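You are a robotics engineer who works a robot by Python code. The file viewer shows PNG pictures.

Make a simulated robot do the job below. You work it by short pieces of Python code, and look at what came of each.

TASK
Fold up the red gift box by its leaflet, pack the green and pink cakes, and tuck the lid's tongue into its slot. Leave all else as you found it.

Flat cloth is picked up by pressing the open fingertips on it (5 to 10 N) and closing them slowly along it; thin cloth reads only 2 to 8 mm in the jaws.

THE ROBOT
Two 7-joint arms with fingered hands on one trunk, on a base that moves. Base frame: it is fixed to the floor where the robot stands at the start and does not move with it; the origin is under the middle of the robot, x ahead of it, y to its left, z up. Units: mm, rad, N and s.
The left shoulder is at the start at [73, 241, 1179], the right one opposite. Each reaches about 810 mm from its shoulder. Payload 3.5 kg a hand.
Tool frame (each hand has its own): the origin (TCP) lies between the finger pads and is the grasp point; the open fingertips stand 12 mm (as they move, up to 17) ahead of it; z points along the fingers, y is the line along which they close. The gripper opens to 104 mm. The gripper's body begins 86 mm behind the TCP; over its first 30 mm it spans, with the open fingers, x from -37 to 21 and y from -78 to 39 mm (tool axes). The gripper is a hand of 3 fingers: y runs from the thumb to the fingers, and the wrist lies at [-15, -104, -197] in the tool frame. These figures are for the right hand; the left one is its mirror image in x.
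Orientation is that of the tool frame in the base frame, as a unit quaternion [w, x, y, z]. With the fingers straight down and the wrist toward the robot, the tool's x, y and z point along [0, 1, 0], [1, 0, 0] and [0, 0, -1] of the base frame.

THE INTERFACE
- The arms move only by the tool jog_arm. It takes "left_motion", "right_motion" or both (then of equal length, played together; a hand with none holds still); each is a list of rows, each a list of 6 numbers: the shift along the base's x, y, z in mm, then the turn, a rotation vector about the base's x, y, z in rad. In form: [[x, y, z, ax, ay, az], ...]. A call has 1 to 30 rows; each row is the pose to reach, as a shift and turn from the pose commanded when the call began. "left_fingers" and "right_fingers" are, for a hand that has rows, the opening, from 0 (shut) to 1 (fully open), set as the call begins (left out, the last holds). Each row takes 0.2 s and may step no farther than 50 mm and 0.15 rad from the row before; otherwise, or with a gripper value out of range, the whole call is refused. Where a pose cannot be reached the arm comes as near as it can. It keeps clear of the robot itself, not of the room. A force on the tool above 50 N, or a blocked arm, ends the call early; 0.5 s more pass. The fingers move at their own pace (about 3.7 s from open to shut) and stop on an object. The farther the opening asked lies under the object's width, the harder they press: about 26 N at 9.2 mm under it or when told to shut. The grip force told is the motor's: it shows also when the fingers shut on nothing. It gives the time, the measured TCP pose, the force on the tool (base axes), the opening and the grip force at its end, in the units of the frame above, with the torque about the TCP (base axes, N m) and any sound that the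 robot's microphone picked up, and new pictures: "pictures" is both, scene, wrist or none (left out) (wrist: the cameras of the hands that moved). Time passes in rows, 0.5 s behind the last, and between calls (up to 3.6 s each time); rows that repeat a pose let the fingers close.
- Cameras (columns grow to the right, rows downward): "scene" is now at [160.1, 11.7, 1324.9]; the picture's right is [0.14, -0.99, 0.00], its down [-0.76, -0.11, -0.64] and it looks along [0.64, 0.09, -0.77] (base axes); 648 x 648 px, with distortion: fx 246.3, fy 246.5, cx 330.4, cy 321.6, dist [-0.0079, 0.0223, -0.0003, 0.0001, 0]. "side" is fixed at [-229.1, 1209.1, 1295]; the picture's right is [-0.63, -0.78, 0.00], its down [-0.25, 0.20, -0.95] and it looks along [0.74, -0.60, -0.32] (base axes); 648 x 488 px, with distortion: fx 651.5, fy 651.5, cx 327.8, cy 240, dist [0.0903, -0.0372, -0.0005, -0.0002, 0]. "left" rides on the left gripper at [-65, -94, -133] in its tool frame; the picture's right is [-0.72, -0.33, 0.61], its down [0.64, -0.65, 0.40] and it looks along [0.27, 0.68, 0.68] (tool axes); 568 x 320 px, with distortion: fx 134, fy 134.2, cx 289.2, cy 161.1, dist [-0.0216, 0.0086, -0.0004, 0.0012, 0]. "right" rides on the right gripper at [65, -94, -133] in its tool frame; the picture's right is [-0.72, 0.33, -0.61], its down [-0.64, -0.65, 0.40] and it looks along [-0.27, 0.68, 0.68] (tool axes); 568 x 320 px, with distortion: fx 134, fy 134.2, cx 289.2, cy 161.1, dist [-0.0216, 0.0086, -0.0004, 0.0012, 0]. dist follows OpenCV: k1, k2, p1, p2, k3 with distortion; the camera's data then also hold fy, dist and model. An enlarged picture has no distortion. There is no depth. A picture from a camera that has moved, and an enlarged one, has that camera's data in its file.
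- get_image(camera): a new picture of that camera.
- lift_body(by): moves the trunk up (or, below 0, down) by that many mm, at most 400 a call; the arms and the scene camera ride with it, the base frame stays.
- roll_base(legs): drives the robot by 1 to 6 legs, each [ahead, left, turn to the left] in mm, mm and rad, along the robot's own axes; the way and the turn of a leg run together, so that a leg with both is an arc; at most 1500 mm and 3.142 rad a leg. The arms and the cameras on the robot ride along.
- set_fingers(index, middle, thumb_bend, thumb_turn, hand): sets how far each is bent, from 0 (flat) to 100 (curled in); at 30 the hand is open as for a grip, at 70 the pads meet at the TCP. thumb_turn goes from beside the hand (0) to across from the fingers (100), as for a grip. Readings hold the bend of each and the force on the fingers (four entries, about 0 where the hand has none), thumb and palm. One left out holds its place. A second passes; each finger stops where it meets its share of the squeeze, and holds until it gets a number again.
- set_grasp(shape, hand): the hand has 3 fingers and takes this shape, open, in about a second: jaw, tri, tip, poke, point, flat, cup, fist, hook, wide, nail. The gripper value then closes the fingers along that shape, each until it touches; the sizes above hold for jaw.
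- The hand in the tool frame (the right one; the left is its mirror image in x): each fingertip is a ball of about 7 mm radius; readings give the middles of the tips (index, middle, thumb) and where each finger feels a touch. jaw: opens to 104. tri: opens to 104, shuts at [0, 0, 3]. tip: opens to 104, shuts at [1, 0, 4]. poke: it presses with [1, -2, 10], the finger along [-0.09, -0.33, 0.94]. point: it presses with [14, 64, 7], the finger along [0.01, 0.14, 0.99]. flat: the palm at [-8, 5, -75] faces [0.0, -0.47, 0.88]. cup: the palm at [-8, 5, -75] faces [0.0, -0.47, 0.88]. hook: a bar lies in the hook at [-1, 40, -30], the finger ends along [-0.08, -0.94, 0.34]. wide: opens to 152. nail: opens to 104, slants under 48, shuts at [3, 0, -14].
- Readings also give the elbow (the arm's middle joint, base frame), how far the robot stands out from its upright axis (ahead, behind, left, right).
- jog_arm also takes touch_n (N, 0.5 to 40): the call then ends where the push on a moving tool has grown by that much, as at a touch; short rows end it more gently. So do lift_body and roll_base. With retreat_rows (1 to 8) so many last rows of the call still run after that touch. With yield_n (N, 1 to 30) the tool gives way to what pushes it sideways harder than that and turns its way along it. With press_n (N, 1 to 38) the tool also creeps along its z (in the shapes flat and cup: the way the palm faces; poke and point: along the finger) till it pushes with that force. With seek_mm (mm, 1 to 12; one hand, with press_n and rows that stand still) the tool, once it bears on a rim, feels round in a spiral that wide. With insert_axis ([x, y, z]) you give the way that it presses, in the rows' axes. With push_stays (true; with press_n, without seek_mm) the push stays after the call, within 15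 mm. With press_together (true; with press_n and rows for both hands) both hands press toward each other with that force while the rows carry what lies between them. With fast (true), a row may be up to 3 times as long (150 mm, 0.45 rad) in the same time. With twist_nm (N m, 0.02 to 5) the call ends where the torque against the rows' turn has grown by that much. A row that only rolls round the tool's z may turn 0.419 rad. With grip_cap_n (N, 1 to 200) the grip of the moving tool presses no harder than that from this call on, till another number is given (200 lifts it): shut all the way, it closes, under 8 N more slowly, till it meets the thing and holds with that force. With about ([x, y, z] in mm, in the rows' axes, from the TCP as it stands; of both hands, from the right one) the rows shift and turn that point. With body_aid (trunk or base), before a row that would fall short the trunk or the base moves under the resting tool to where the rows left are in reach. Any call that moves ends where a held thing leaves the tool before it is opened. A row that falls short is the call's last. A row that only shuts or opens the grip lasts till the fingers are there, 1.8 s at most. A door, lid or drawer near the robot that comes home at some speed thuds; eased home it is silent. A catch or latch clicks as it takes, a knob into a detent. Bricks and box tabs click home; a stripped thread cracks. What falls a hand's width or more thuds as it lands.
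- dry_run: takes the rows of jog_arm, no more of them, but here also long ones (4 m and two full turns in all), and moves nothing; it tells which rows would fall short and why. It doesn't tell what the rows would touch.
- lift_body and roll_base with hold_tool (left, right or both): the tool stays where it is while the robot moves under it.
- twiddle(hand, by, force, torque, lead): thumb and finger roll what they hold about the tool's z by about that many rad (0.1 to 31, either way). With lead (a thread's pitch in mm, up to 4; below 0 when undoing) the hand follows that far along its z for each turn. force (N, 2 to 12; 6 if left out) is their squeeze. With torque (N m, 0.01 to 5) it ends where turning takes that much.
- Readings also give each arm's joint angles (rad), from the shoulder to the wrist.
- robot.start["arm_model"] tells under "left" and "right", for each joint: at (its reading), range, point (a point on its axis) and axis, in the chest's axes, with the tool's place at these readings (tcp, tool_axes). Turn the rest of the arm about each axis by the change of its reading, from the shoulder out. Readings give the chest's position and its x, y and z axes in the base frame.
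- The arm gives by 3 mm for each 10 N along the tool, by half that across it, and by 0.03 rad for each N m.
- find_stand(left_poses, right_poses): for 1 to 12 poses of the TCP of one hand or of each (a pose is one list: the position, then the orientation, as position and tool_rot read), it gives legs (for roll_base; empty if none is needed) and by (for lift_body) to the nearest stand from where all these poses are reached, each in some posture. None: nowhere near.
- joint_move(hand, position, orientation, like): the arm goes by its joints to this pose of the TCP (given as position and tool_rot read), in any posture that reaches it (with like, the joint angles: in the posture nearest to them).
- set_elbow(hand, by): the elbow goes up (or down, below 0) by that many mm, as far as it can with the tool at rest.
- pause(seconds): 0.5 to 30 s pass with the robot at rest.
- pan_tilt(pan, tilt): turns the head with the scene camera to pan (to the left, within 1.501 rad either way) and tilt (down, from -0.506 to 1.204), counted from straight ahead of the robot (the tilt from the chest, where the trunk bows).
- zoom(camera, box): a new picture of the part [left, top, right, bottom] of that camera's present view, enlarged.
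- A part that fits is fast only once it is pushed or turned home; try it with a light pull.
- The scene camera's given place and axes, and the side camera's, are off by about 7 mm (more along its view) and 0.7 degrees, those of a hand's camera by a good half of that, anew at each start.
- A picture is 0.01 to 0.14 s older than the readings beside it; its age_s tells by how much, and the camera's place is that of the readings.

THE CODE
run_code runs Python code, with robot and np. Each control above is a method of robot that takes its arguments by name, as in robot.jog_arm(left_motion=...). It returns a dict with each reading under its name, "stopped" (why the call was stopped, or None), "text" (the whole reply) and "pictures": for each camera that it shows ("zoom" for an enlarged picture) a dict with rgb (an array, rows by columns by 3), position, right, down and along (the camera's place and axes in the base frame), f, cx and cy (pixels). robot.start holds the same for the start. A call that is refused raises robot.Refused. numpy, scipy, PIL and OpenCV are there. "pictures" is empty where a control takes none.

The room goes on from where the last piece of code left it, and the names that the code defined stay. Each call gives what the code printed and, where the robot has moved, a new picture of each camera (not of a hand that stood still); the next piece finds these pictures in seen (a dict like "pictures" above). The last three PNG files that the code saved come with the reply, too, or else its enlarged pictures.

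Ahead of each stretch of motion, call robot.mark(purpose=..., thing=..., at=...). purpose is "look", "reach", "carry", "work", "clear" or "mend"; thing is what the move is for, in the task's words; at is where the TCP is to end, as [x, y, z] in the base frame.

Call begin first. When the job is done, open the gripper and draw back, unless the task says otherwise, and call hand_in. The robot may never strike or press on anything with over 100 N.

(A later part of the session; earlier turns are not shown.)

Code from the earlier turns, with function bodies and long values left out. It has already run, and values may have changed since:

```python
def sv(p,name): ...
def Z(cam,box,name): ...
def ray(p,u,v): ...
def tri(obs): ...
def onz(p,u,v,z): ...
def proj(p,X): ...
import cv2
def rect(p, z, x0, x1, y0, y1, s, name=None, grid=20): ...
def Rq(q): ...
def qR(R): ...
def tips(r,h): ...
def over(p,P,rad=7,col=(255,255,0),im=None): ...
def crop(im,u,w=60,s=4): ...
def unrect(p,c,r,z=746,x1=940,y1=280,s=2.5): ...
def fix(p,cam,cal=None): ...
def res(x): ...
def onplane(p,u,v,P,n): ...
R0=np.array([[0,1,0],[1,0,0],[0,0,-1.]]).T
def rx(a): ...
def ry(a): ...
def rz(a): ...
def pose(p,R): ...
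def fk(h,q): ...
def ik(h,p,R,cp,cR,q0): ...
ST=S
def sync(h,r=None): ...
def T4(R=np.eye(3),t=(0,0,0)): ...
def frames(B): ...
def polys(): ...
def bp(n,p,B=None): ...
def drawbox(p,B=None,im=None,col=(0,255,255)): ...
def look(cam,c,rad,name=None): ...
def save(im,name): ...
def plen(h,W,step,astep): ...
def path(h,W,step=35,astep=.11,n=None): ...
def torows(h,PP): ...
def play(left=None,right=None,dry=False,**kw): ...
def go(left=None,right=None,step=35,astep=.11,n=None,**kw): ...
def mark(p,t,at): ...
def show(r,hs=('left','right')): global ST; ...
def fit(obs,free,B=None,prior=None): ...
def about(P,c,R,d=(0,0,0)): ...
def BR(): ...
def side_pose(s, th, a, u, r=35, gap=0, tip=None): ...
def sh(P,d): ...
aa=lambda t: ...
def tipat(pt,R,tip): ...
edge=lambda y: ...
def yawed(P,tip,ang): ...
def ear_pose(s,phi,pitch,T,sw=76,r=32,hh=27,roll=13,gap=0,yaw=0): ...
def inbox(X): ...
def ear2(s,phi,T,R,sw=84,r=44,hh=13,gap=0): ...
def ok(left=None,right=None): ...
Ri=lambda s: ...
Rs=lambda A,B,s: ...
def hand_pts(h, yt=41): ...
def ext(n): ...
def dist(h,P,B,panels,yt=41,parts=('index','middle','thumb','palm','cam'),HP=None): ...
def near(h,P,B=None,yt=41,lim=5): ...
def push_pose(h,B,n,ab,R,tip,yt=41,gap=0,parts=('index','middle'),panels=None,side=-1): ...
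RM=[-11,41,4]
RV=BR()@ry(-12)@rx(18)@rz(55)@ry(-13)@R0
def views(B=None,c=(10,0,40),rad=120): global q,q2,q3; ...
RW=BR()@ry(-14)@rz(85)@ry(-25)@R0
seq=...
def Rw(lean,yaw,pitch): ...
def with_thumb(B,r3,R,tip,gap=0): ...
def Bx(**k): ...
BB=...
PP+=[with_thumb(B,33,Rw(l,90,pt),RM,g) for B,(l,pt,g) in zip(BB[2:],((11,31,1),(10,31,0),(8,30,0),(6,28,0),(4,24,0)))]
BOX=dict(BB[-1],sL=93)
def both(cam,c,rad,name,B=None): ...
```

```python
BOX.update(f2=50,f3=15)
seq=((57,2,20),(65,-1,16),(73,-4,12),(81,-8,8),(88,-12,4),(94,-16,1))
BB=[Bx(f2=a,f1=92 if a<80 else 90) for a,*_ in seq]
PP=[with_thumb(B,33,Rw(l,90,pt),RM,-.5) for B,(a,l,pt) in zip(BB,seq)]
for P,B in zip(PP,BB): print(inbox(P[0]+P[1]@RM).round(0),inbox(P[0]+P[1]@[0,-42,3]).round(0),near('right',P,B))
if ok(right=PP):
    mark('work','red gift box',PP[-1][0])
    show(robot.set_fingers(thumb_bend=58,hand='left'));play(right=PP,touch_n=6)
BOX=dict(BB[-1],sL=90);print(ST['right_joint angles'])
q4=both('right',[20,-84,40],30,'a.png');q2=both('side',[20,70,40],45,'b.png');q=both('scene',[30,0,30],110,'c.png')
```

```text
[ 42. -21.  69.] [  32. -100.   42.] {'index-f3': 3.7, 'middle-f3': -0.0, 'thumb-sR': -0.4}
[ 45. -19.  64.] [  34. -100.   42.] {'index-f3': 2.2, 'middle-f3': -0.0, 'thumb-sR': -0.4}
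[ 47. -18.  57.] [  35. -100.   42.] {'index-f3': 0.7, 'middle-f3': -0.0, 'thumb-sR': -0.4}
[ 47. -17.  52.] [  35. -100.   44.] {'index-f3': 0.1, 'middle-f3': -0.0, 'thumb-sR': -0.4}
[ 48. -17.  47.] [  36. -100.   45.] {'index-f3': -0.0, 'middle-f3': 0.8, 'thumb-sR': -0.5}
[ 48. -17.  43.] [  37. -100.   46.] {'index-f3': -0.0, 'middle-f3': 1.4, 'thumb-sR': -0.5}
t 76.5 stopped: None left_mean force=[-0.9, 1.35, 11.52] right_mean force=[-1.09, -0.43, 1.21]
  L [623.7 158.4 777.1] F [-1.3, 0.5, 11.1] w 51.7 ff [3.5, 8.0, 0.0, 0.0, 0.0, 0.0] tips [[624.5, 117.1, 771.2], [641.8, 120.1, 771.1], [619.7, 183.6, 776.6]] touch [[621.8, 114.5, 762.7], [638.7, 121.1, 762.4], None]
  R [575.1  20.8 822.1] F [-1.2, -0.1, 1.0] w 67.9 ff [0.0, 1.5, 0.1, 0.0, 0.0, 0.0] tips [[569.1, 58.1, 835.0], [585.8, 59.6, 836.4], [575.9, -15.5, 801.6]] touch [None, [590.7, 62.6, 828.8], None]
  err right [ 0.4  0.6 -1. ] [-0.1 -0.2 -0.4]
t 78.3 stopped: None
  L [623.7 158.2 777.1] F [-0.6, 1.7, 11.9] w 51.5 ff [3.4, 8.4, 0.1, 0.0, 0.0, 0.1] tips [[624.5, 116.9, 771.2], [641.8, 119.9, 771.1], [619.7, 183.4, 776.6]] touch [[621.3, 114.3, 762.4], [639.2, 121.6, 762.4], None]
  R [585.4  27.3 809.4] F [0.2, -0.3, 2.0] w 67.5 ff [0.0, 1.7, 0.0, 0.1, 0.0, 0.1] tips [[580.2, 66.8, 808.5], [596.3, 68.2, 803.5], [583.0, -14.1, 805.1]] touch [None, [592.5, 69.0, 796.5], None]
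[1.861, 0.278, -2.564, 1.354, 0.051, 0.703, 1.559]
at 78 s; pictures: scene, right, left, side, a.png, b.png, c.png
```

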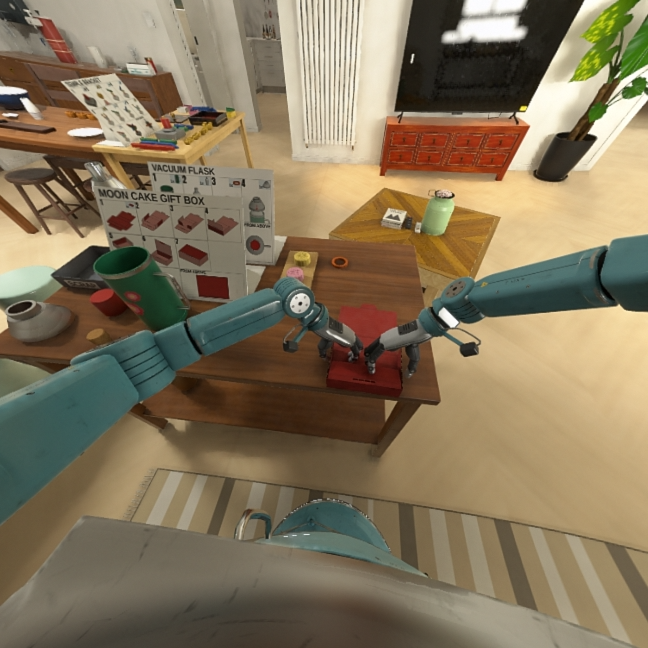

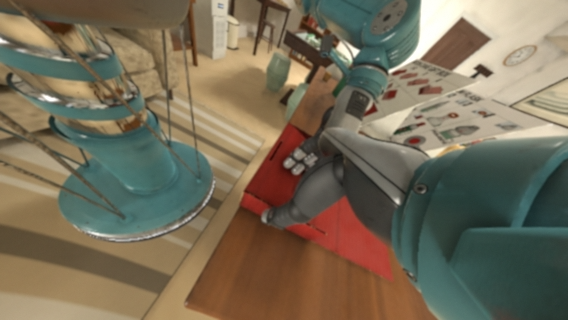

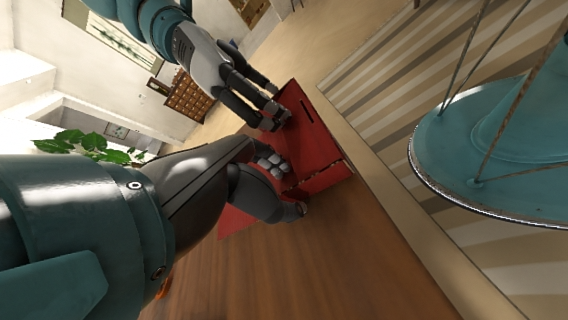

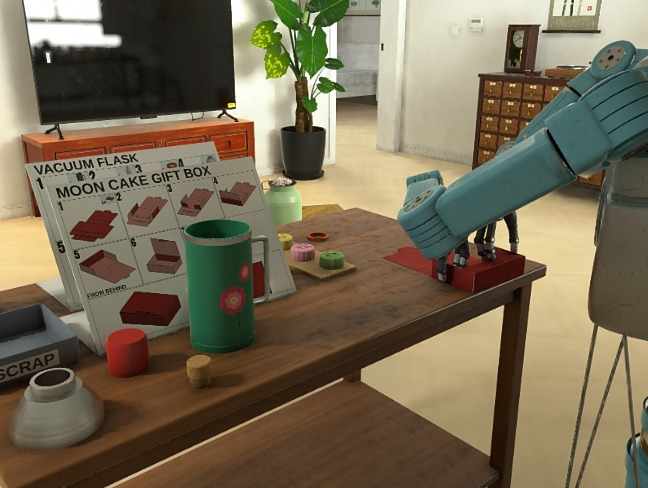

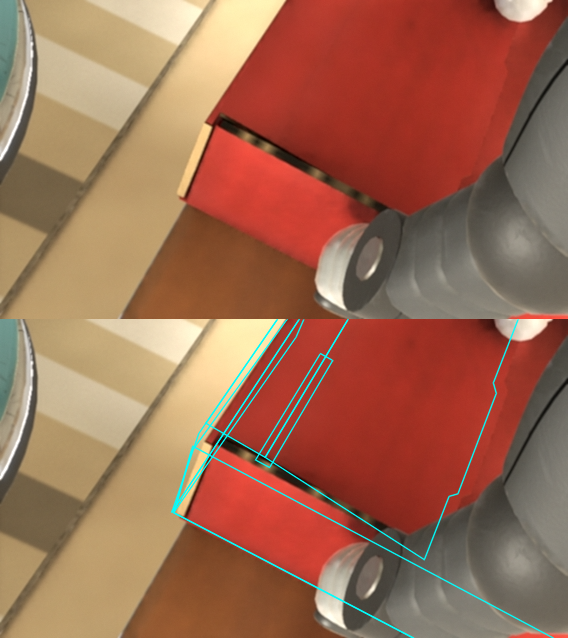

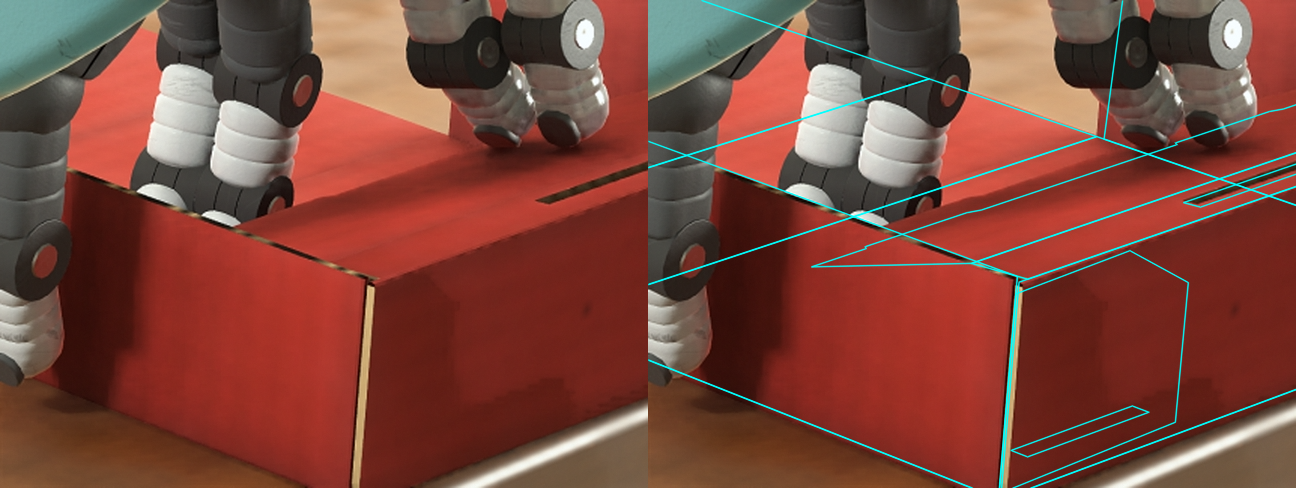

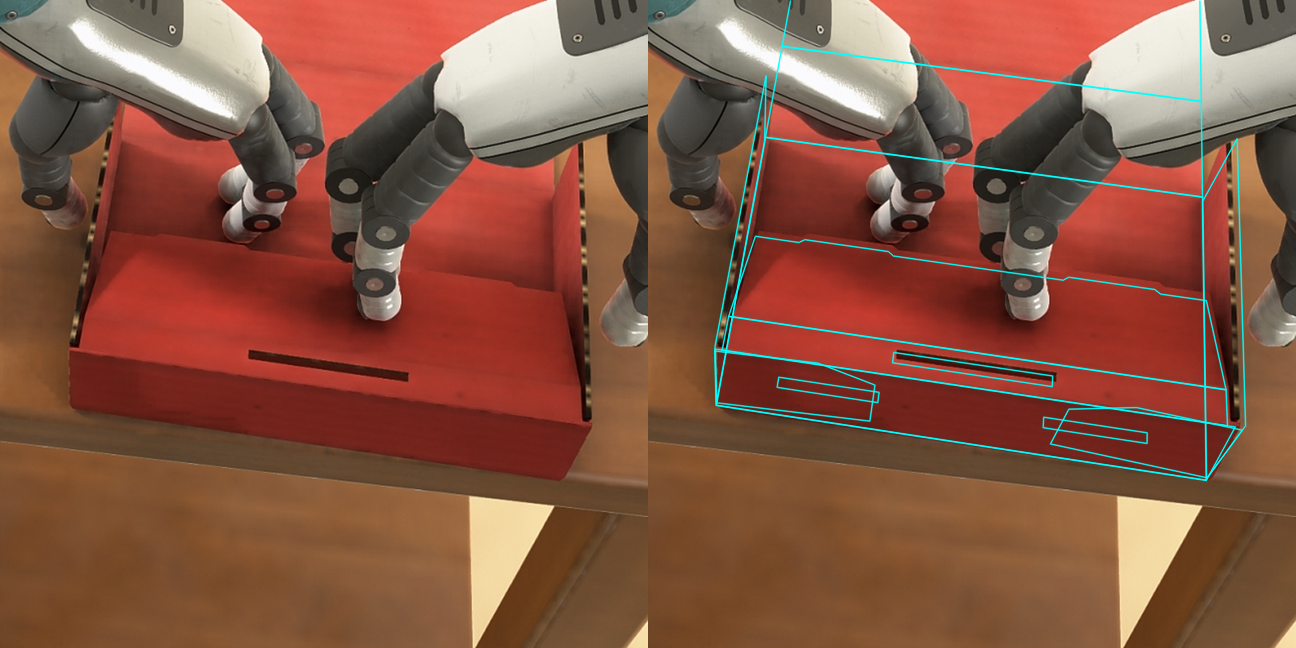

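```python
BOX.update(sL=89,sR=89,f1=91,f2=90,f3=18,eL=91,eR=91)
m0=inbox(tips(ST,'right')[1]);print(m0,ST['right_elbow'],ST['chest position'])
def chain(h,PP):
    q=np.array(ST[h+'_joint angles']);cp=np.array(ST['chest position']);cR=np.array(ST['chest axes']).T
    for p,R in PP:
        q,e,m,P=ik(h,p,R,cp,cR,q);print(q.round(2),round(e,1),round(m,2),P[3].round(0))
seq=((-13,88,-3),(-10,84,-6),(-7,78,-8),(-5,71,-9),(-3,64,-10),(-1,57,-11),(0,50,-12),(0,43,-12),(0,36,-11),(0,29,-10),(0,22,-8),(0,15,-6),(0,9,-4))
PP=[push_pose('right',Bx(f3=19+i*.6),'f3',(-33,-18),Rw(*s),RM) for i,s in enumerate(seq)]
for P in PP: print(inbox(P[0]+P[1]@RM).round(0),inbox(P[0]+P[1]@[0,-42,3]).round(0),near('right',P))
print(ok(right=PP));chain('right',PP[::3])
```

```text
[ 49.37174958 -16.12243894  42.25735849] [497.5, -199.2, 1197.9] [181.4, 108.8, 1182.5]
[ 49. -18.  44.] [  37. -100.   53.] {'index-f3': -0.3, 'middle-f3': 2.0, 'thumb-sR': 4.8}
[ 50. -18.  45.] [ 32. -99.  58.] {'index-f3': -0.5, 'middle-f3': 2.7}
[ 50. -18.  45.] [ 24. -96.  61.] {'index-f3': -0.6, 'middle-f3': 3.4}
[ 50. -18.  46.] [ 15. -92.  63.] {'index-f3': -0.9, 'middle-f3': 3.6}
[ 50. -18.  46.] [  6. -86.  63.] {'index-f3': -1.1, 'middle-f3': 3.7}
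[ 51. -18.  45.] [ -3. -80.  63.] {'index-f3': -1.4, 'middle-f3': 3.6}
[ 51. -18.  45.] [-10. -73.  63.] {'index-f3': -1.7, 'middle-f3': 3.1}
[ 50. -18.  44.] [-16. -65.  62.] {'index-f3': -2.1, 'middle-f3': 2.3}
[ 50. -18.  43.] [-22. -57.  60.] {'index-f3': -2.5, 'middle-f3': 1.3}
[ 50. -18.  42.] [-27. -48.  58.] {'index-f3': -2.9, 'middle-f3': 0.3}
[ 50. -18.  41.] [-31. -39.  54.] {'index-f3': -3.4, 'middle-f3': -0.8}
[ 49. -18.  40.] [-33. -29.  50.] {'index-f3': -3.9, 'middle-f3': -2.0}
[ 49. -18.  39.] [-35. -20.  46.] {'index-f3': -4.5, 'middle-f3': -3.1}
DRY: ['right hand would fall short: row 9, 10, 11, 12, 13 (row 9: joint 5, 7 at its end (1 is at the shoulder); short by 5.0 mm and 0.105 rad; another posture of the arm reaches the last pose; with body_aid the robot looks for a place from which the rows are in reach)', 'right fingertips at the last pose, as now bent (base frame): [[592.0, 83.0, 800.0], [596.0, 66.0, 800.0], [512.0, 65.0, 806.0]]']
False
[ 1.78  0.4  -2.3   1.43 -0.53  0.66  2.  ] 0.0 0.27 [ 488. -230. 1179.]
[ 2.01  0.29 -2.53  1.73 -0.97  0.25  2.8 ] 0.1 0.04 [ 490. -201. 1240.]
[ 2.    0.24 -2.55  1.64 -0.86  0.26  2.98] 64.8 0.02 [ 493. -188. 1240.]
[ 1.92  0.28 -2.55  1.58 -0.64  0.17  2.98] 122.1 0.02 [ 495. -199. 1216.]
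[ 1.83  0.19 -2.3   2.01  0.68 -1.09  2.1 ] 0.0 0.26 [ 502. -167. 1192.]
at 78 s; pictures: scene, side
```

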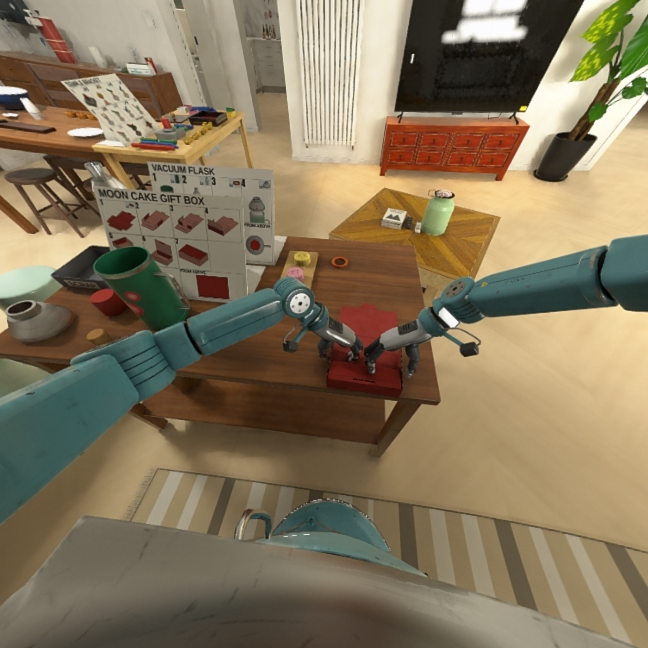

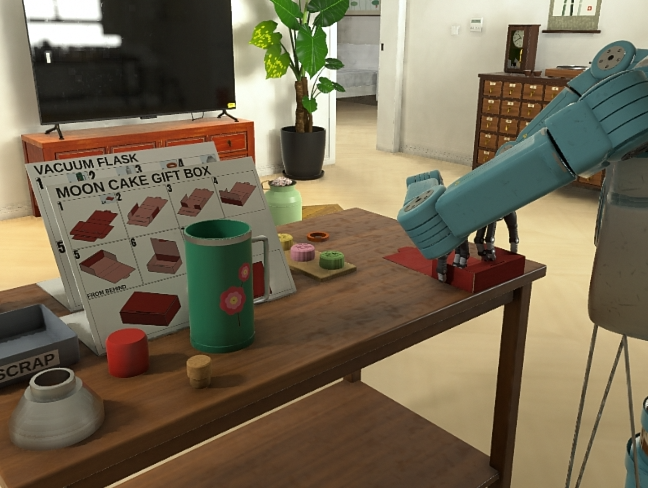

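```python
def dry(left=None,right=None):
    a={h+'_motion':torows(h,PP) for h,PP in(('left',left),('right',right)) if PP}
    return robot.dry_run(**a)['text'].split('\n')[0]
def swing(pm,yend=12):
    ys=[90,90,88]+list(np.arange(82,yend-1,-7));PP=[]
    for i,y in enumerate(ys):
        v=[-24,-33,-40][i] if i<3 else -43
        l=np.interp(i,[0,6],[-14,0]);pt=np.interp(i,[-1,3,8,len(ys)-1],[1,pm,pm,0])
        PP.append(push_pose('right',Bx(f3=19+i*.5),'f3',(-33,v),Rw(l,y,pt),RM))
    return PP
for pm in(-3,0,3,6,9,12,16):
    PP=swing(pm);print(pm,dry(right=PP)[:150],min(min([v for k,v in near('right',P,lim=50).items() if 'thumb' in k]) for P in PP[1:]))
```

```text
-3 right hand would fall short: row 11, 12, 13, 14 (row 11: joint 5, 7 at its end (1 is at the shoulder); short by 5.0 mm and 0.07 rad; another posture o 7.8
0 right hand would fall short: row 11, 12, 13, 14 (row 11: joint 5, 7 at its end (1 is at the shoulder); short by 4.0 mm and 0.07 rad; another posture o 7.2
3 every row is in reach 6.7
6 every row is in reach 6.3
9 every row is in reach 6.0
12 every row is in reach 5.4
16 every row is in reach 4.2
at 78 s; pictures: scene, side
```

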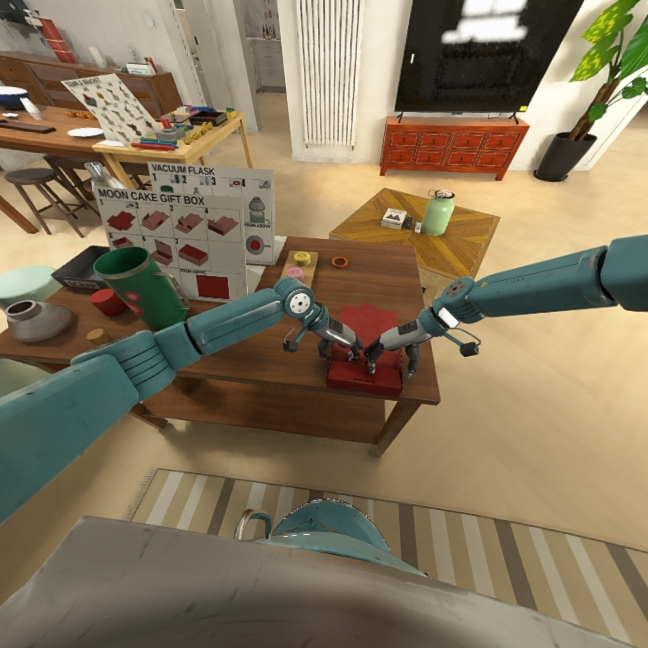

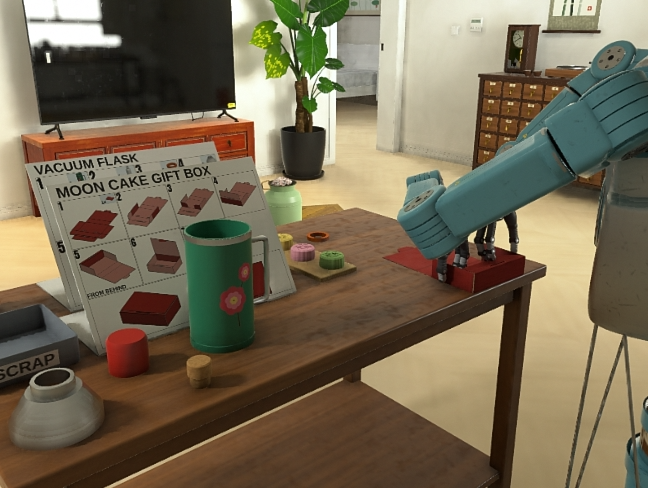

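```python
PP=swing(9,5)
if ok(right=PP):
    mark('work','red gift box',PP[-1][0]);play(right=PP)
print(ST['right_joint angles'],ST['right_elbow'],[inbox(x).round(1) for x in tips(ST,'right')])
BOX['f3']=26
q4=both('right',[20,0,40],70,'a.png');q2=both('side',[20,40,40],65,'b.png');q=both('scene',[30,0,30],110,'c.png')
```

```text
err right [ 0.1 -0.6  0.1] [-0.1 -0.4  0.1]
t 81.8 stopped: None
  L [623.7 158.2 777. ] F [-2.3, 0.9, 11.4] w 51.6 ff [2.3, 8.8, 0.0, 0.1, 0.0, 0.1] tips [[624.5, 116.9, 771.1], [641.8, 119.9, 771.0], [619.7, 183.4, 776.5]] touch [[622.2, 113.7, 762.3], [638.4, 121.7, 762.1], None]
  R [553.5  48.5 803.9] F [-1.2, 0.0, 1.1] w 68.8 ff [0.1, 1.0, 0.1, 0.1, 0.0, 0.0] tips [[593.9, 57.3, 799.7], [596.3, 41.7, 800.6], [512.1, 45.7, 799.7]] touch [None, [595.9, 44.7, 792.3], None]
[1.52, 0.419, -2.028, 2.086, 0.466, -1.375, 1.902] [478.2, -229.0, 1108.3] [array([ 47.1, -27.1,  38.5]), array([ 49.6, -42.6,  39.4]), array([-34.6, -39.5,  38.5])]
at 82 s; pictures: scene, right, side, a.png, b.png, c.png
```

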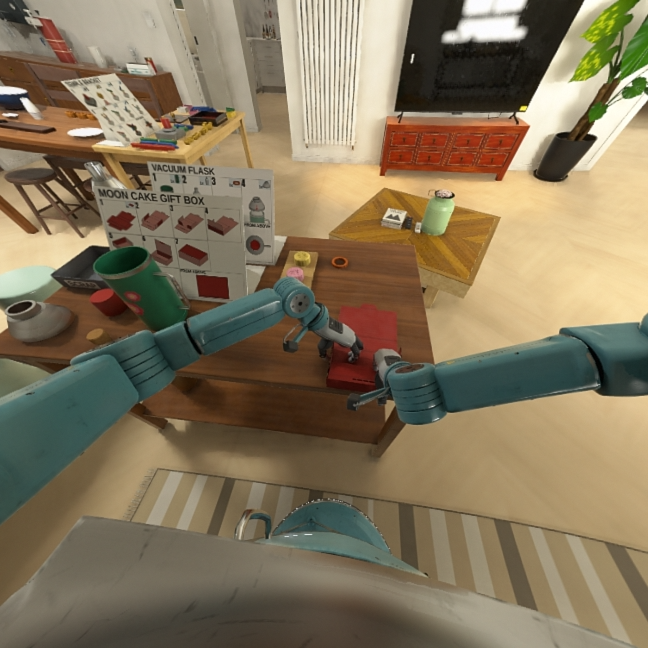

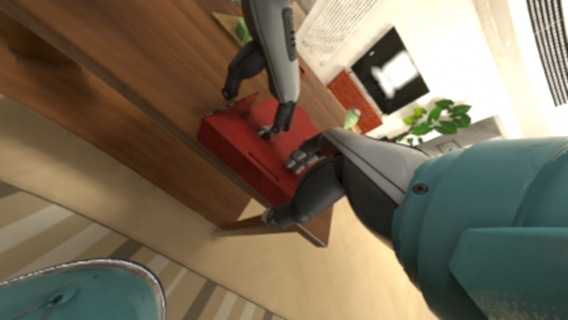

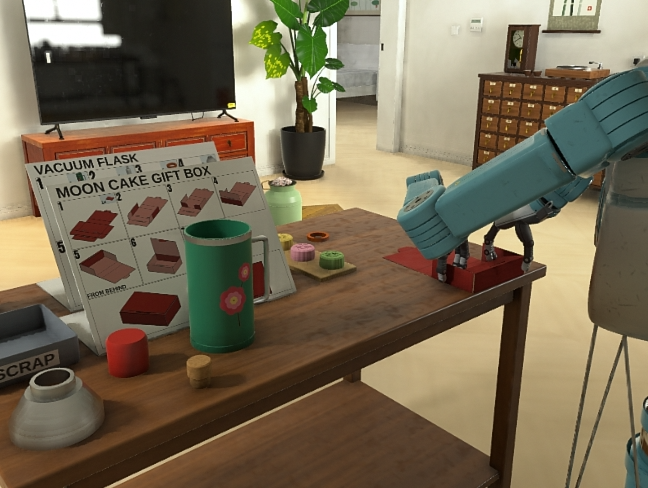

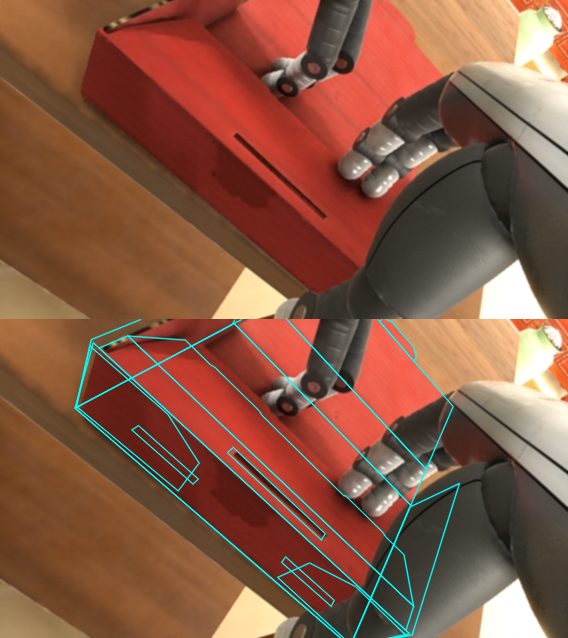

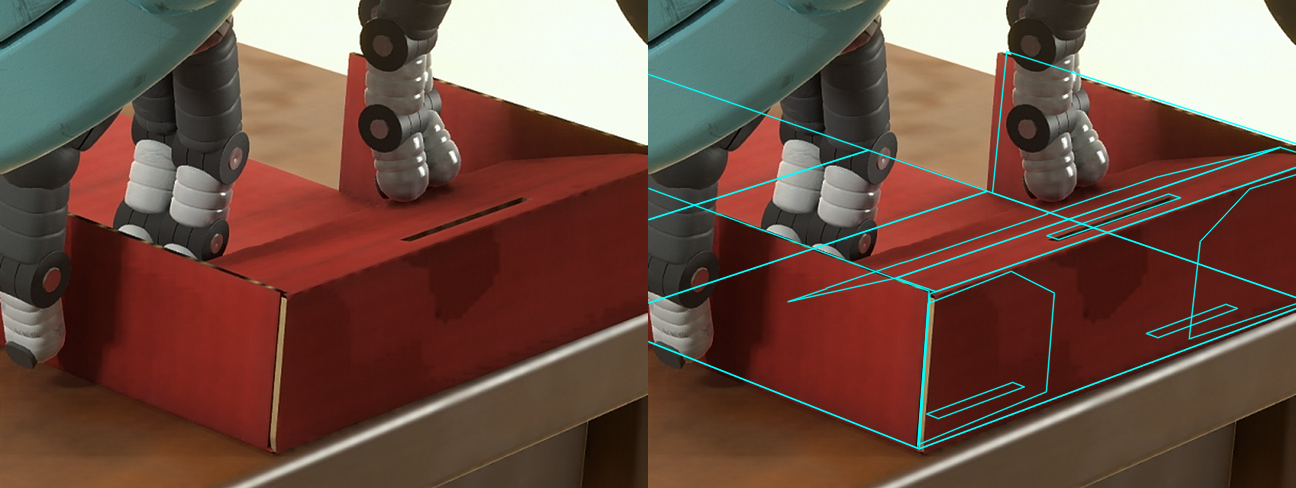

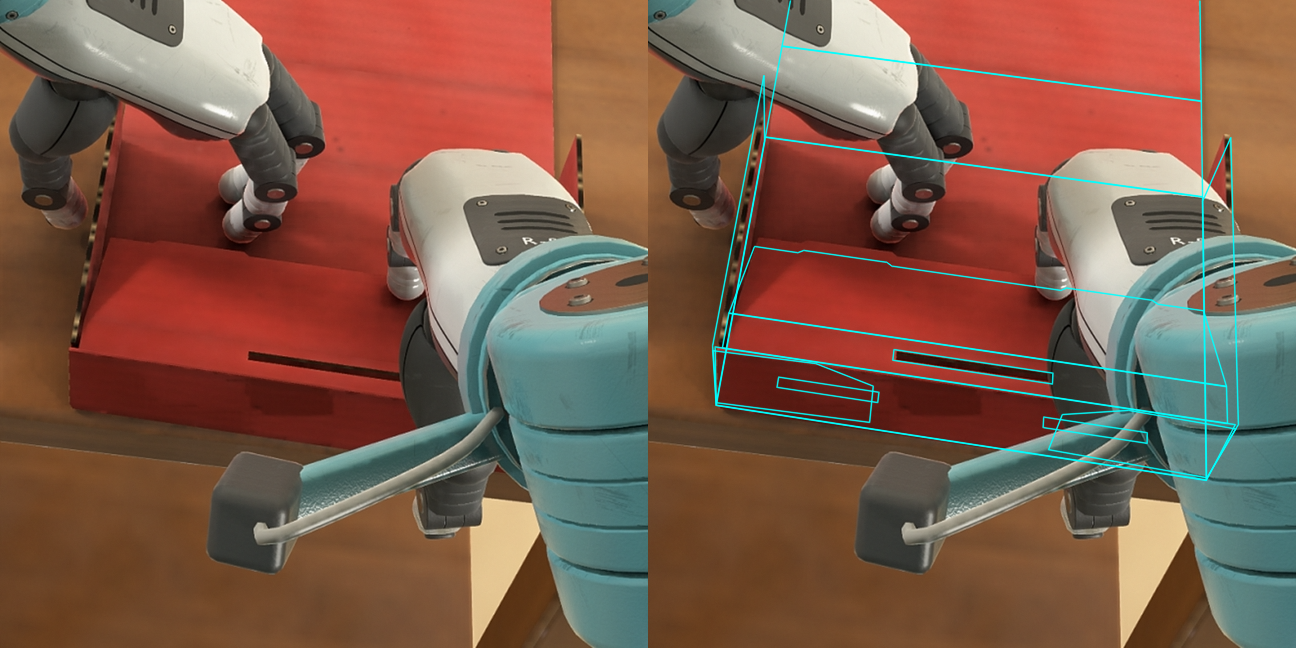

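```python
RP=Rw(0,3,0)
PP=[tipat([u,-42,z],RP,RM) for u,z in((47,38.5),(43,37),(39.5,35),(37,32),(35,28.5),(33,25.5),(31,23))]
if ok(right=PP):
    mark('work','red gift box',PP[-1][0]);play(right=PP,touch_n=7)
print([inbox(x).round(1) for x in tips(ST,'right')])
B=Bx(f1=77,f2=103,f3=50)
q4=both('left',[10,50,30],45,'a.png',B);q2=both('side',[20,40,40],65,'b.png',B);q=both('scene',[20,30,30],80,'c.png',B)
```

```text
err right [1.6 0.1 0.1] [-0.3 -0.3  0.4]
t 83.8 stopped: None
  L [623.8 158.3 777.2] F [-1.0, 0.8, 11.3] w 51.6 ff [5.0, 6.9, 0.0, 0.0, 0.1, 0.0] tips [[625.2, 117.1, 770.2], [641.9, 119.9, 771.3], [619.8, 183.5, 776.6]] touch [[622.2, 114.6, 762.5], [638.4, 120.3, 761.6], None]
  R [537.8  51.9 788.3] F [3.3, -0.4, 2.9] w 66.3 ff [1.5, 1.6, 0.1, 0.0, 0.0, 0.1] tips [[578.4, 59.4, 784.0], [579.0, 43.2, 785.0], [496.4, 50.3, 784.2]] touch [[573.3, 60.2, 782.0], [573.4, 44.3, 781.6], None]
[array([ 31.6, -25. ,  22.8]), array([ 32.3, -41.2,  23.8]), array([-50.4, -35. ,  23. ])]
at 84 s; pictures: scene, right, side, a.png, b.png, c.png
```

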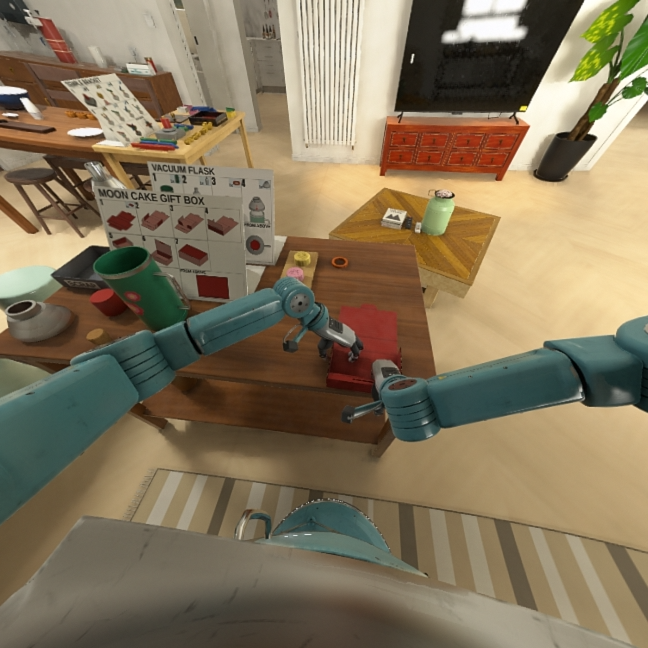

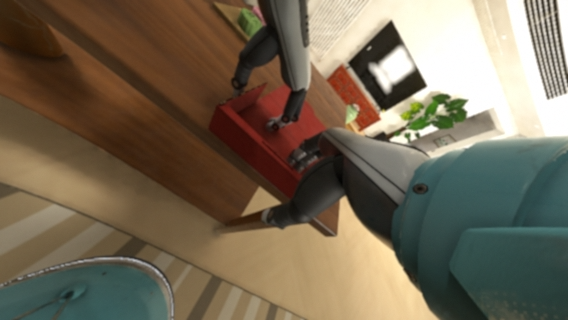

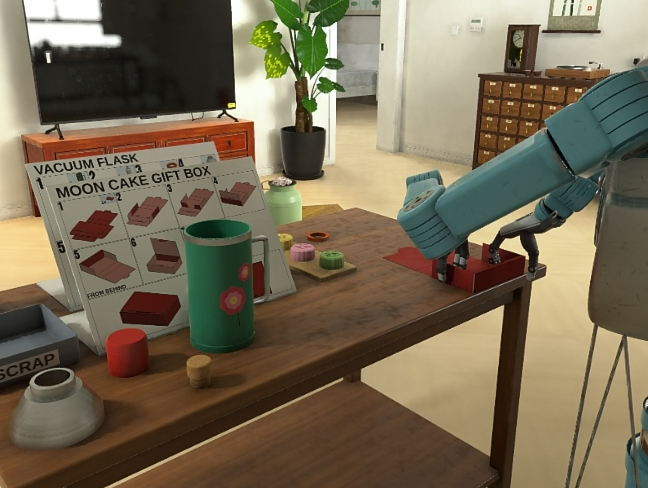

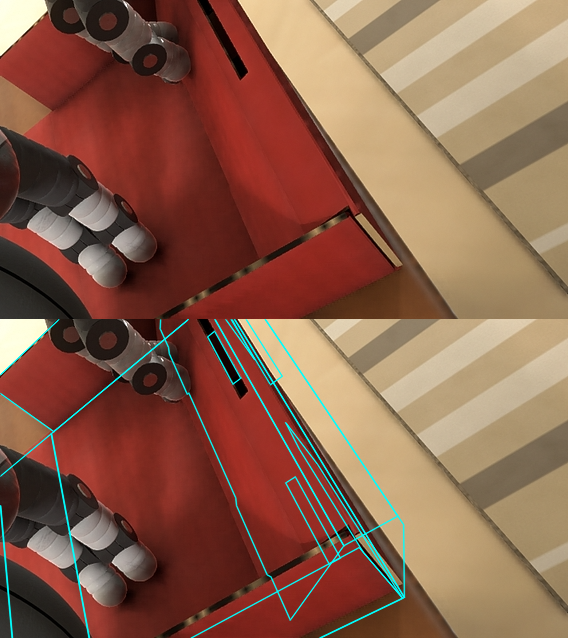

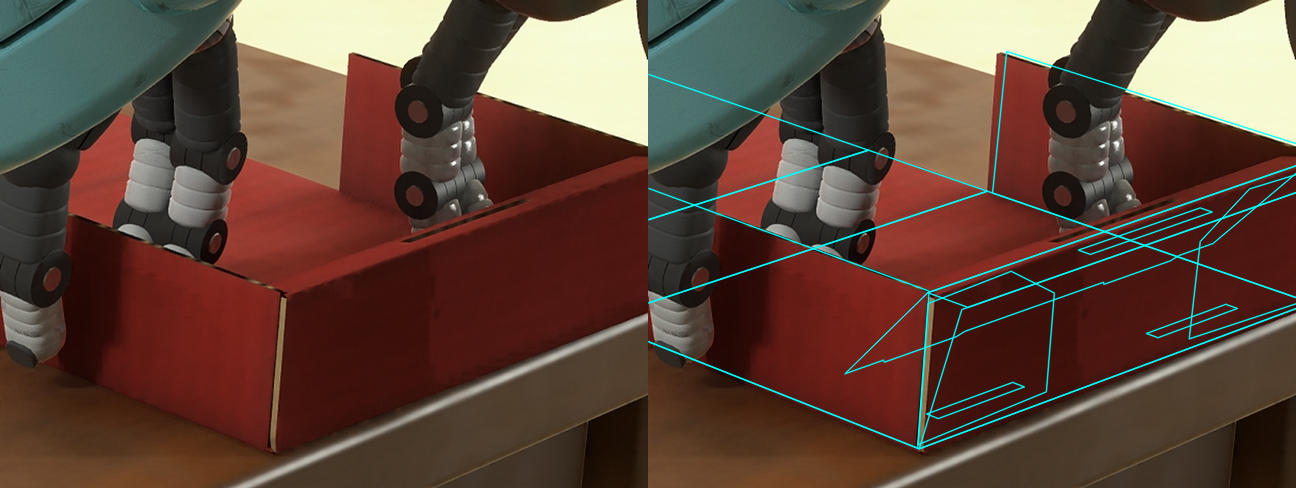

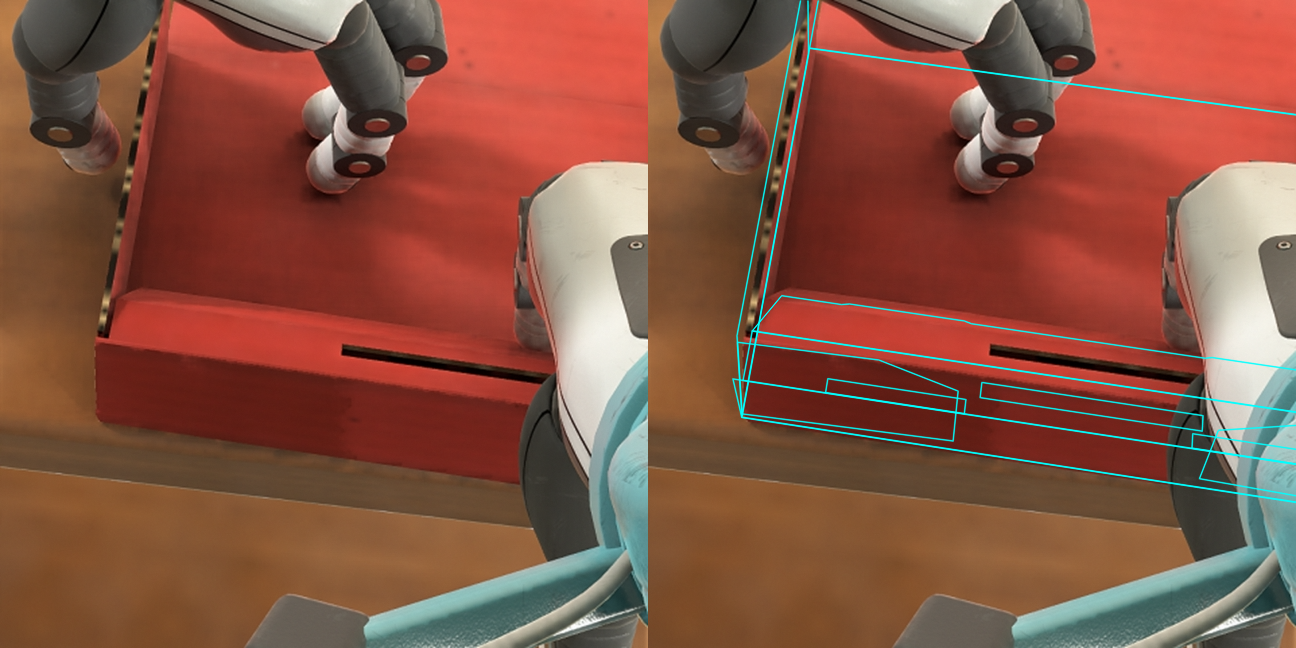

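```python
PP=[tipat([u,-42,z],RP,RM) for u,z in((30.5,20),(29.5,17.5),(28,16),(26.5,15),(25,14.5),(23.5,14.5),(22,14.5),(21,14.5))]
if ok(right=PP):
    mark('work','red gift box',PP[-1][0]);play(right=PP,touch_n=5)
print([inbox(x).round(1) for x in tips(ST,'right')]);print(ST['text'][-400:])
B=Bx(f1=90,f2=90,f3=90)
q4=both('left',[10,50,30],45,'a.png',B);q2=both('side',[20,40,40],65,'b.png',B);q=both('scene',[20,30,30],80,'c.png',B)
```

```text
t 85.6 stopped: stopped in row 7 (right hand): the force on the tool changed by as much as was asked; the commanded pose now lies on the row's line, as far along as the tool got
  L [623.9 157.4 776.2] F [-1.5, 0.3, 1.8] w 51.5 ff [0.0, 2.9, 0.0, 0.1, 0.0, 0.0] tips [[624.5, 117.0, 770.1], [642.2, 118.0, 769.2], [619.9, 182.6, 775.5]] touch [None, [638.1, 118.4, 760.6], None]
  R [535.1  52.7 782.2] F [1.6, 0.2, 1.0] w 65.9 ff [1.8, 0.1, 0.1, 0.1, 0.1, 0.1] tips [[573.6, 59.8, 778.9], [575.3, 42.0, 778.8], [493.7, 51.1, 777.5]] touch [[570.3, 60.5, 776.2], None, None]
[array([ 26.7, -24.7,  17.7]), array([ 28.7, -42.5,  17.6]), array([-53. , -34.3,  16.3])]
robot x, y, heading: [126.2, 111.0, 0.003]
stands out: [550.0, 240.0, 411.0, 398.0]
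chest position: [183.2, 110.1, 1181.0]
chest axes: [[0.989, 0.0019, -0.1479], [-0.0019, 1.0, 0.0], [0.1479, 0.0003, 0.989]]
head pan, tilt: [0.141, 0.873]
stopped in row 7 (right hand): the force on the tool changed by as much as was asked; the commanded pose now lies on the row's line, as far along as the tool got
at 86 s; pictures: scene, right, side, a.png, b.png, c.png
```

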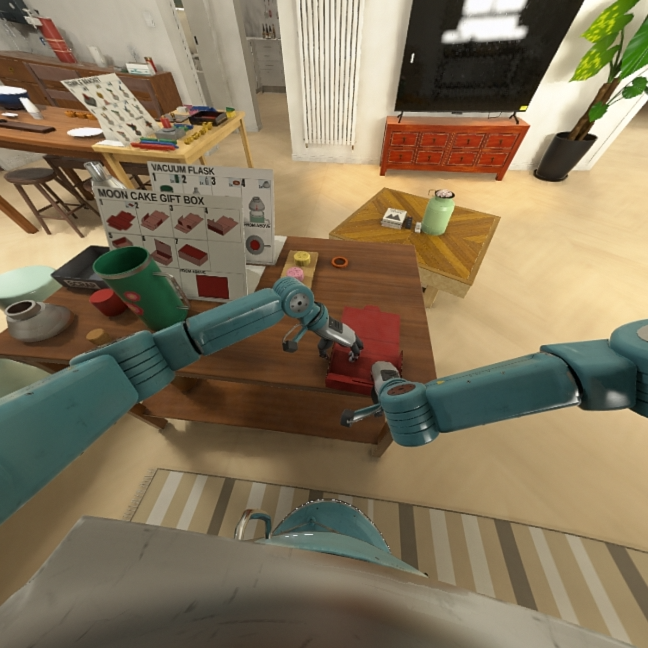

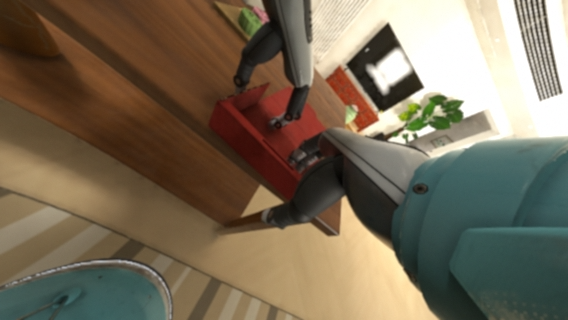

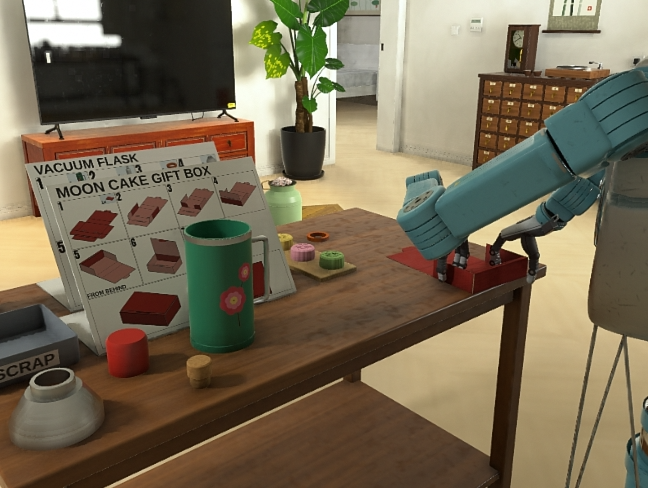

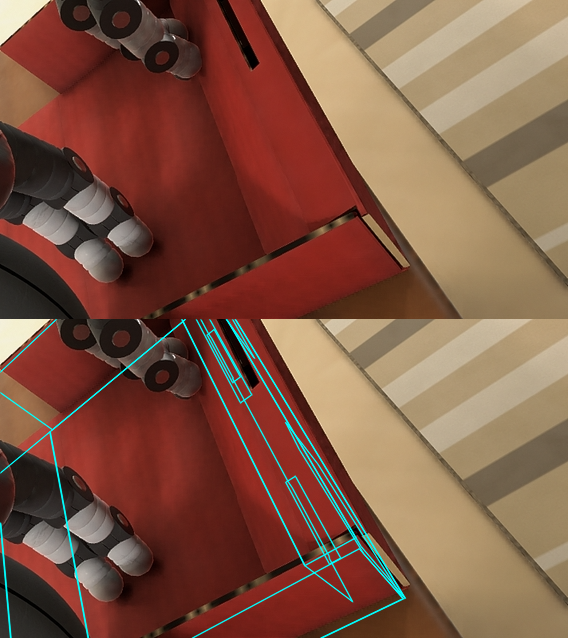

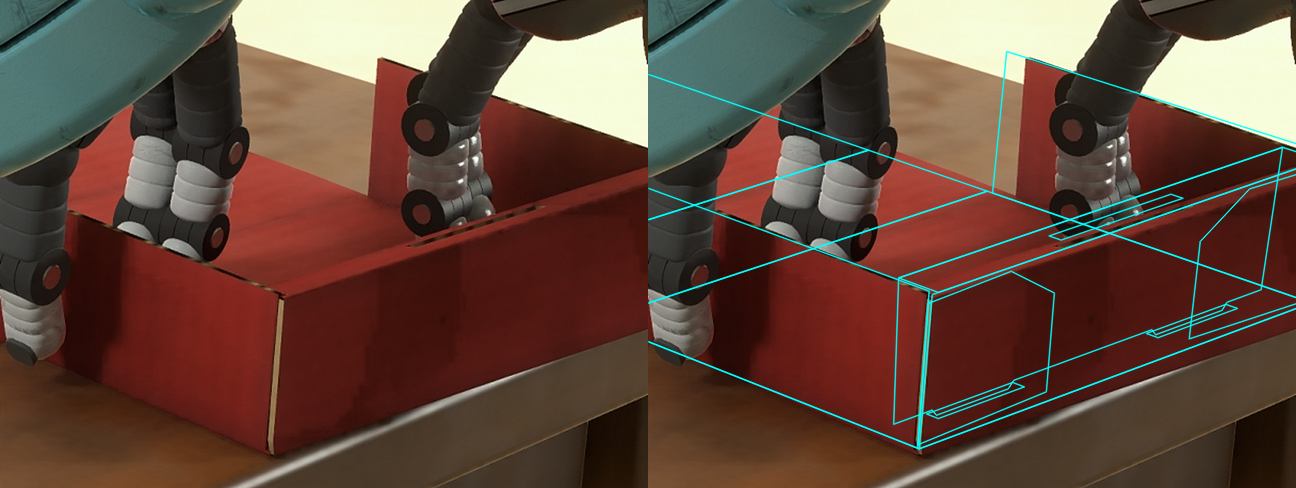

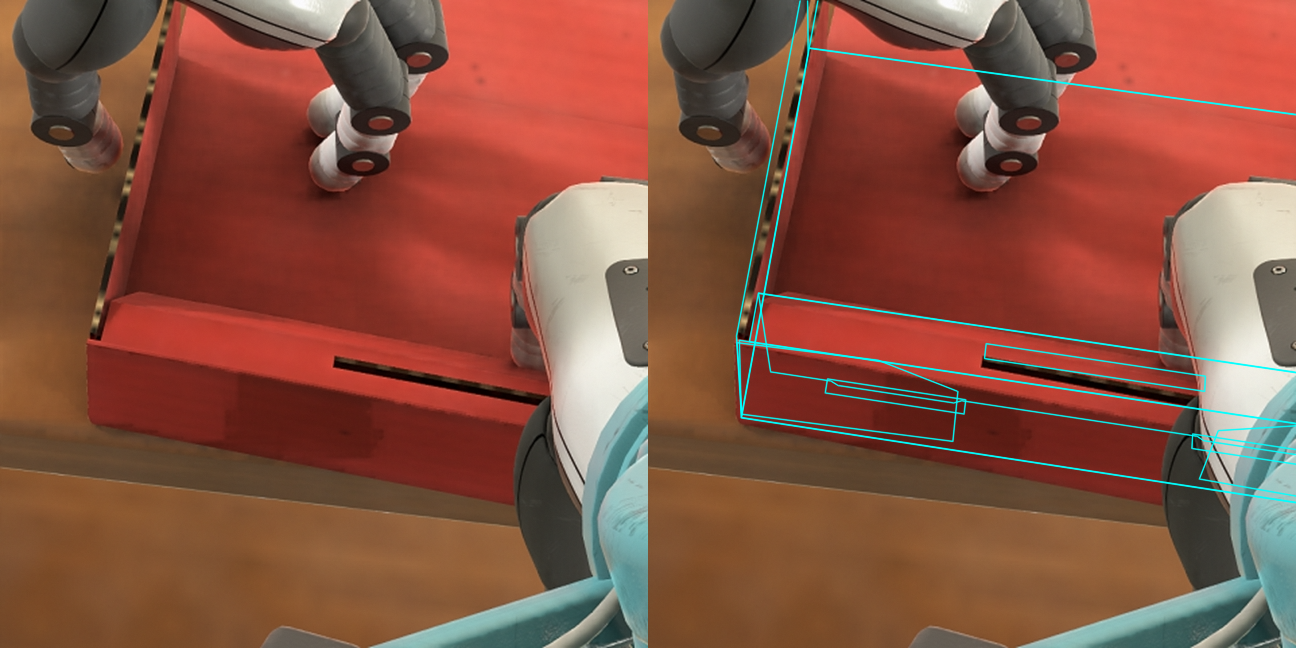

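```python
def enh(im,s=2):
    im=cv2.resize(im,None,fx=s,fy=s,interpolation=cv2.INTER_CUBIC)
    l=cv2.cvtColor(im,cv2.COLOR_RGB2LAB);l[...,0]=cv2.createCLAHE(4,(3,3)).apply(l[...,0]);return cv2.cvtColor(l,cv2.COLOR_LAB2RGB)
q3=look('left',bp('floor',[20,40,30]),58);save(enh(q3['rgb']),'a.png')
q4=look('right',bp('floor',[15,10,35]),62);save(enh(q4['rgb']),'b.png')
q=look('scene',bp('floor',[50,0,20]),125);save(enh(q['rgb']),'c.png')
```

```text
at 86 s; pictures: a.png, b.png, c.png
```

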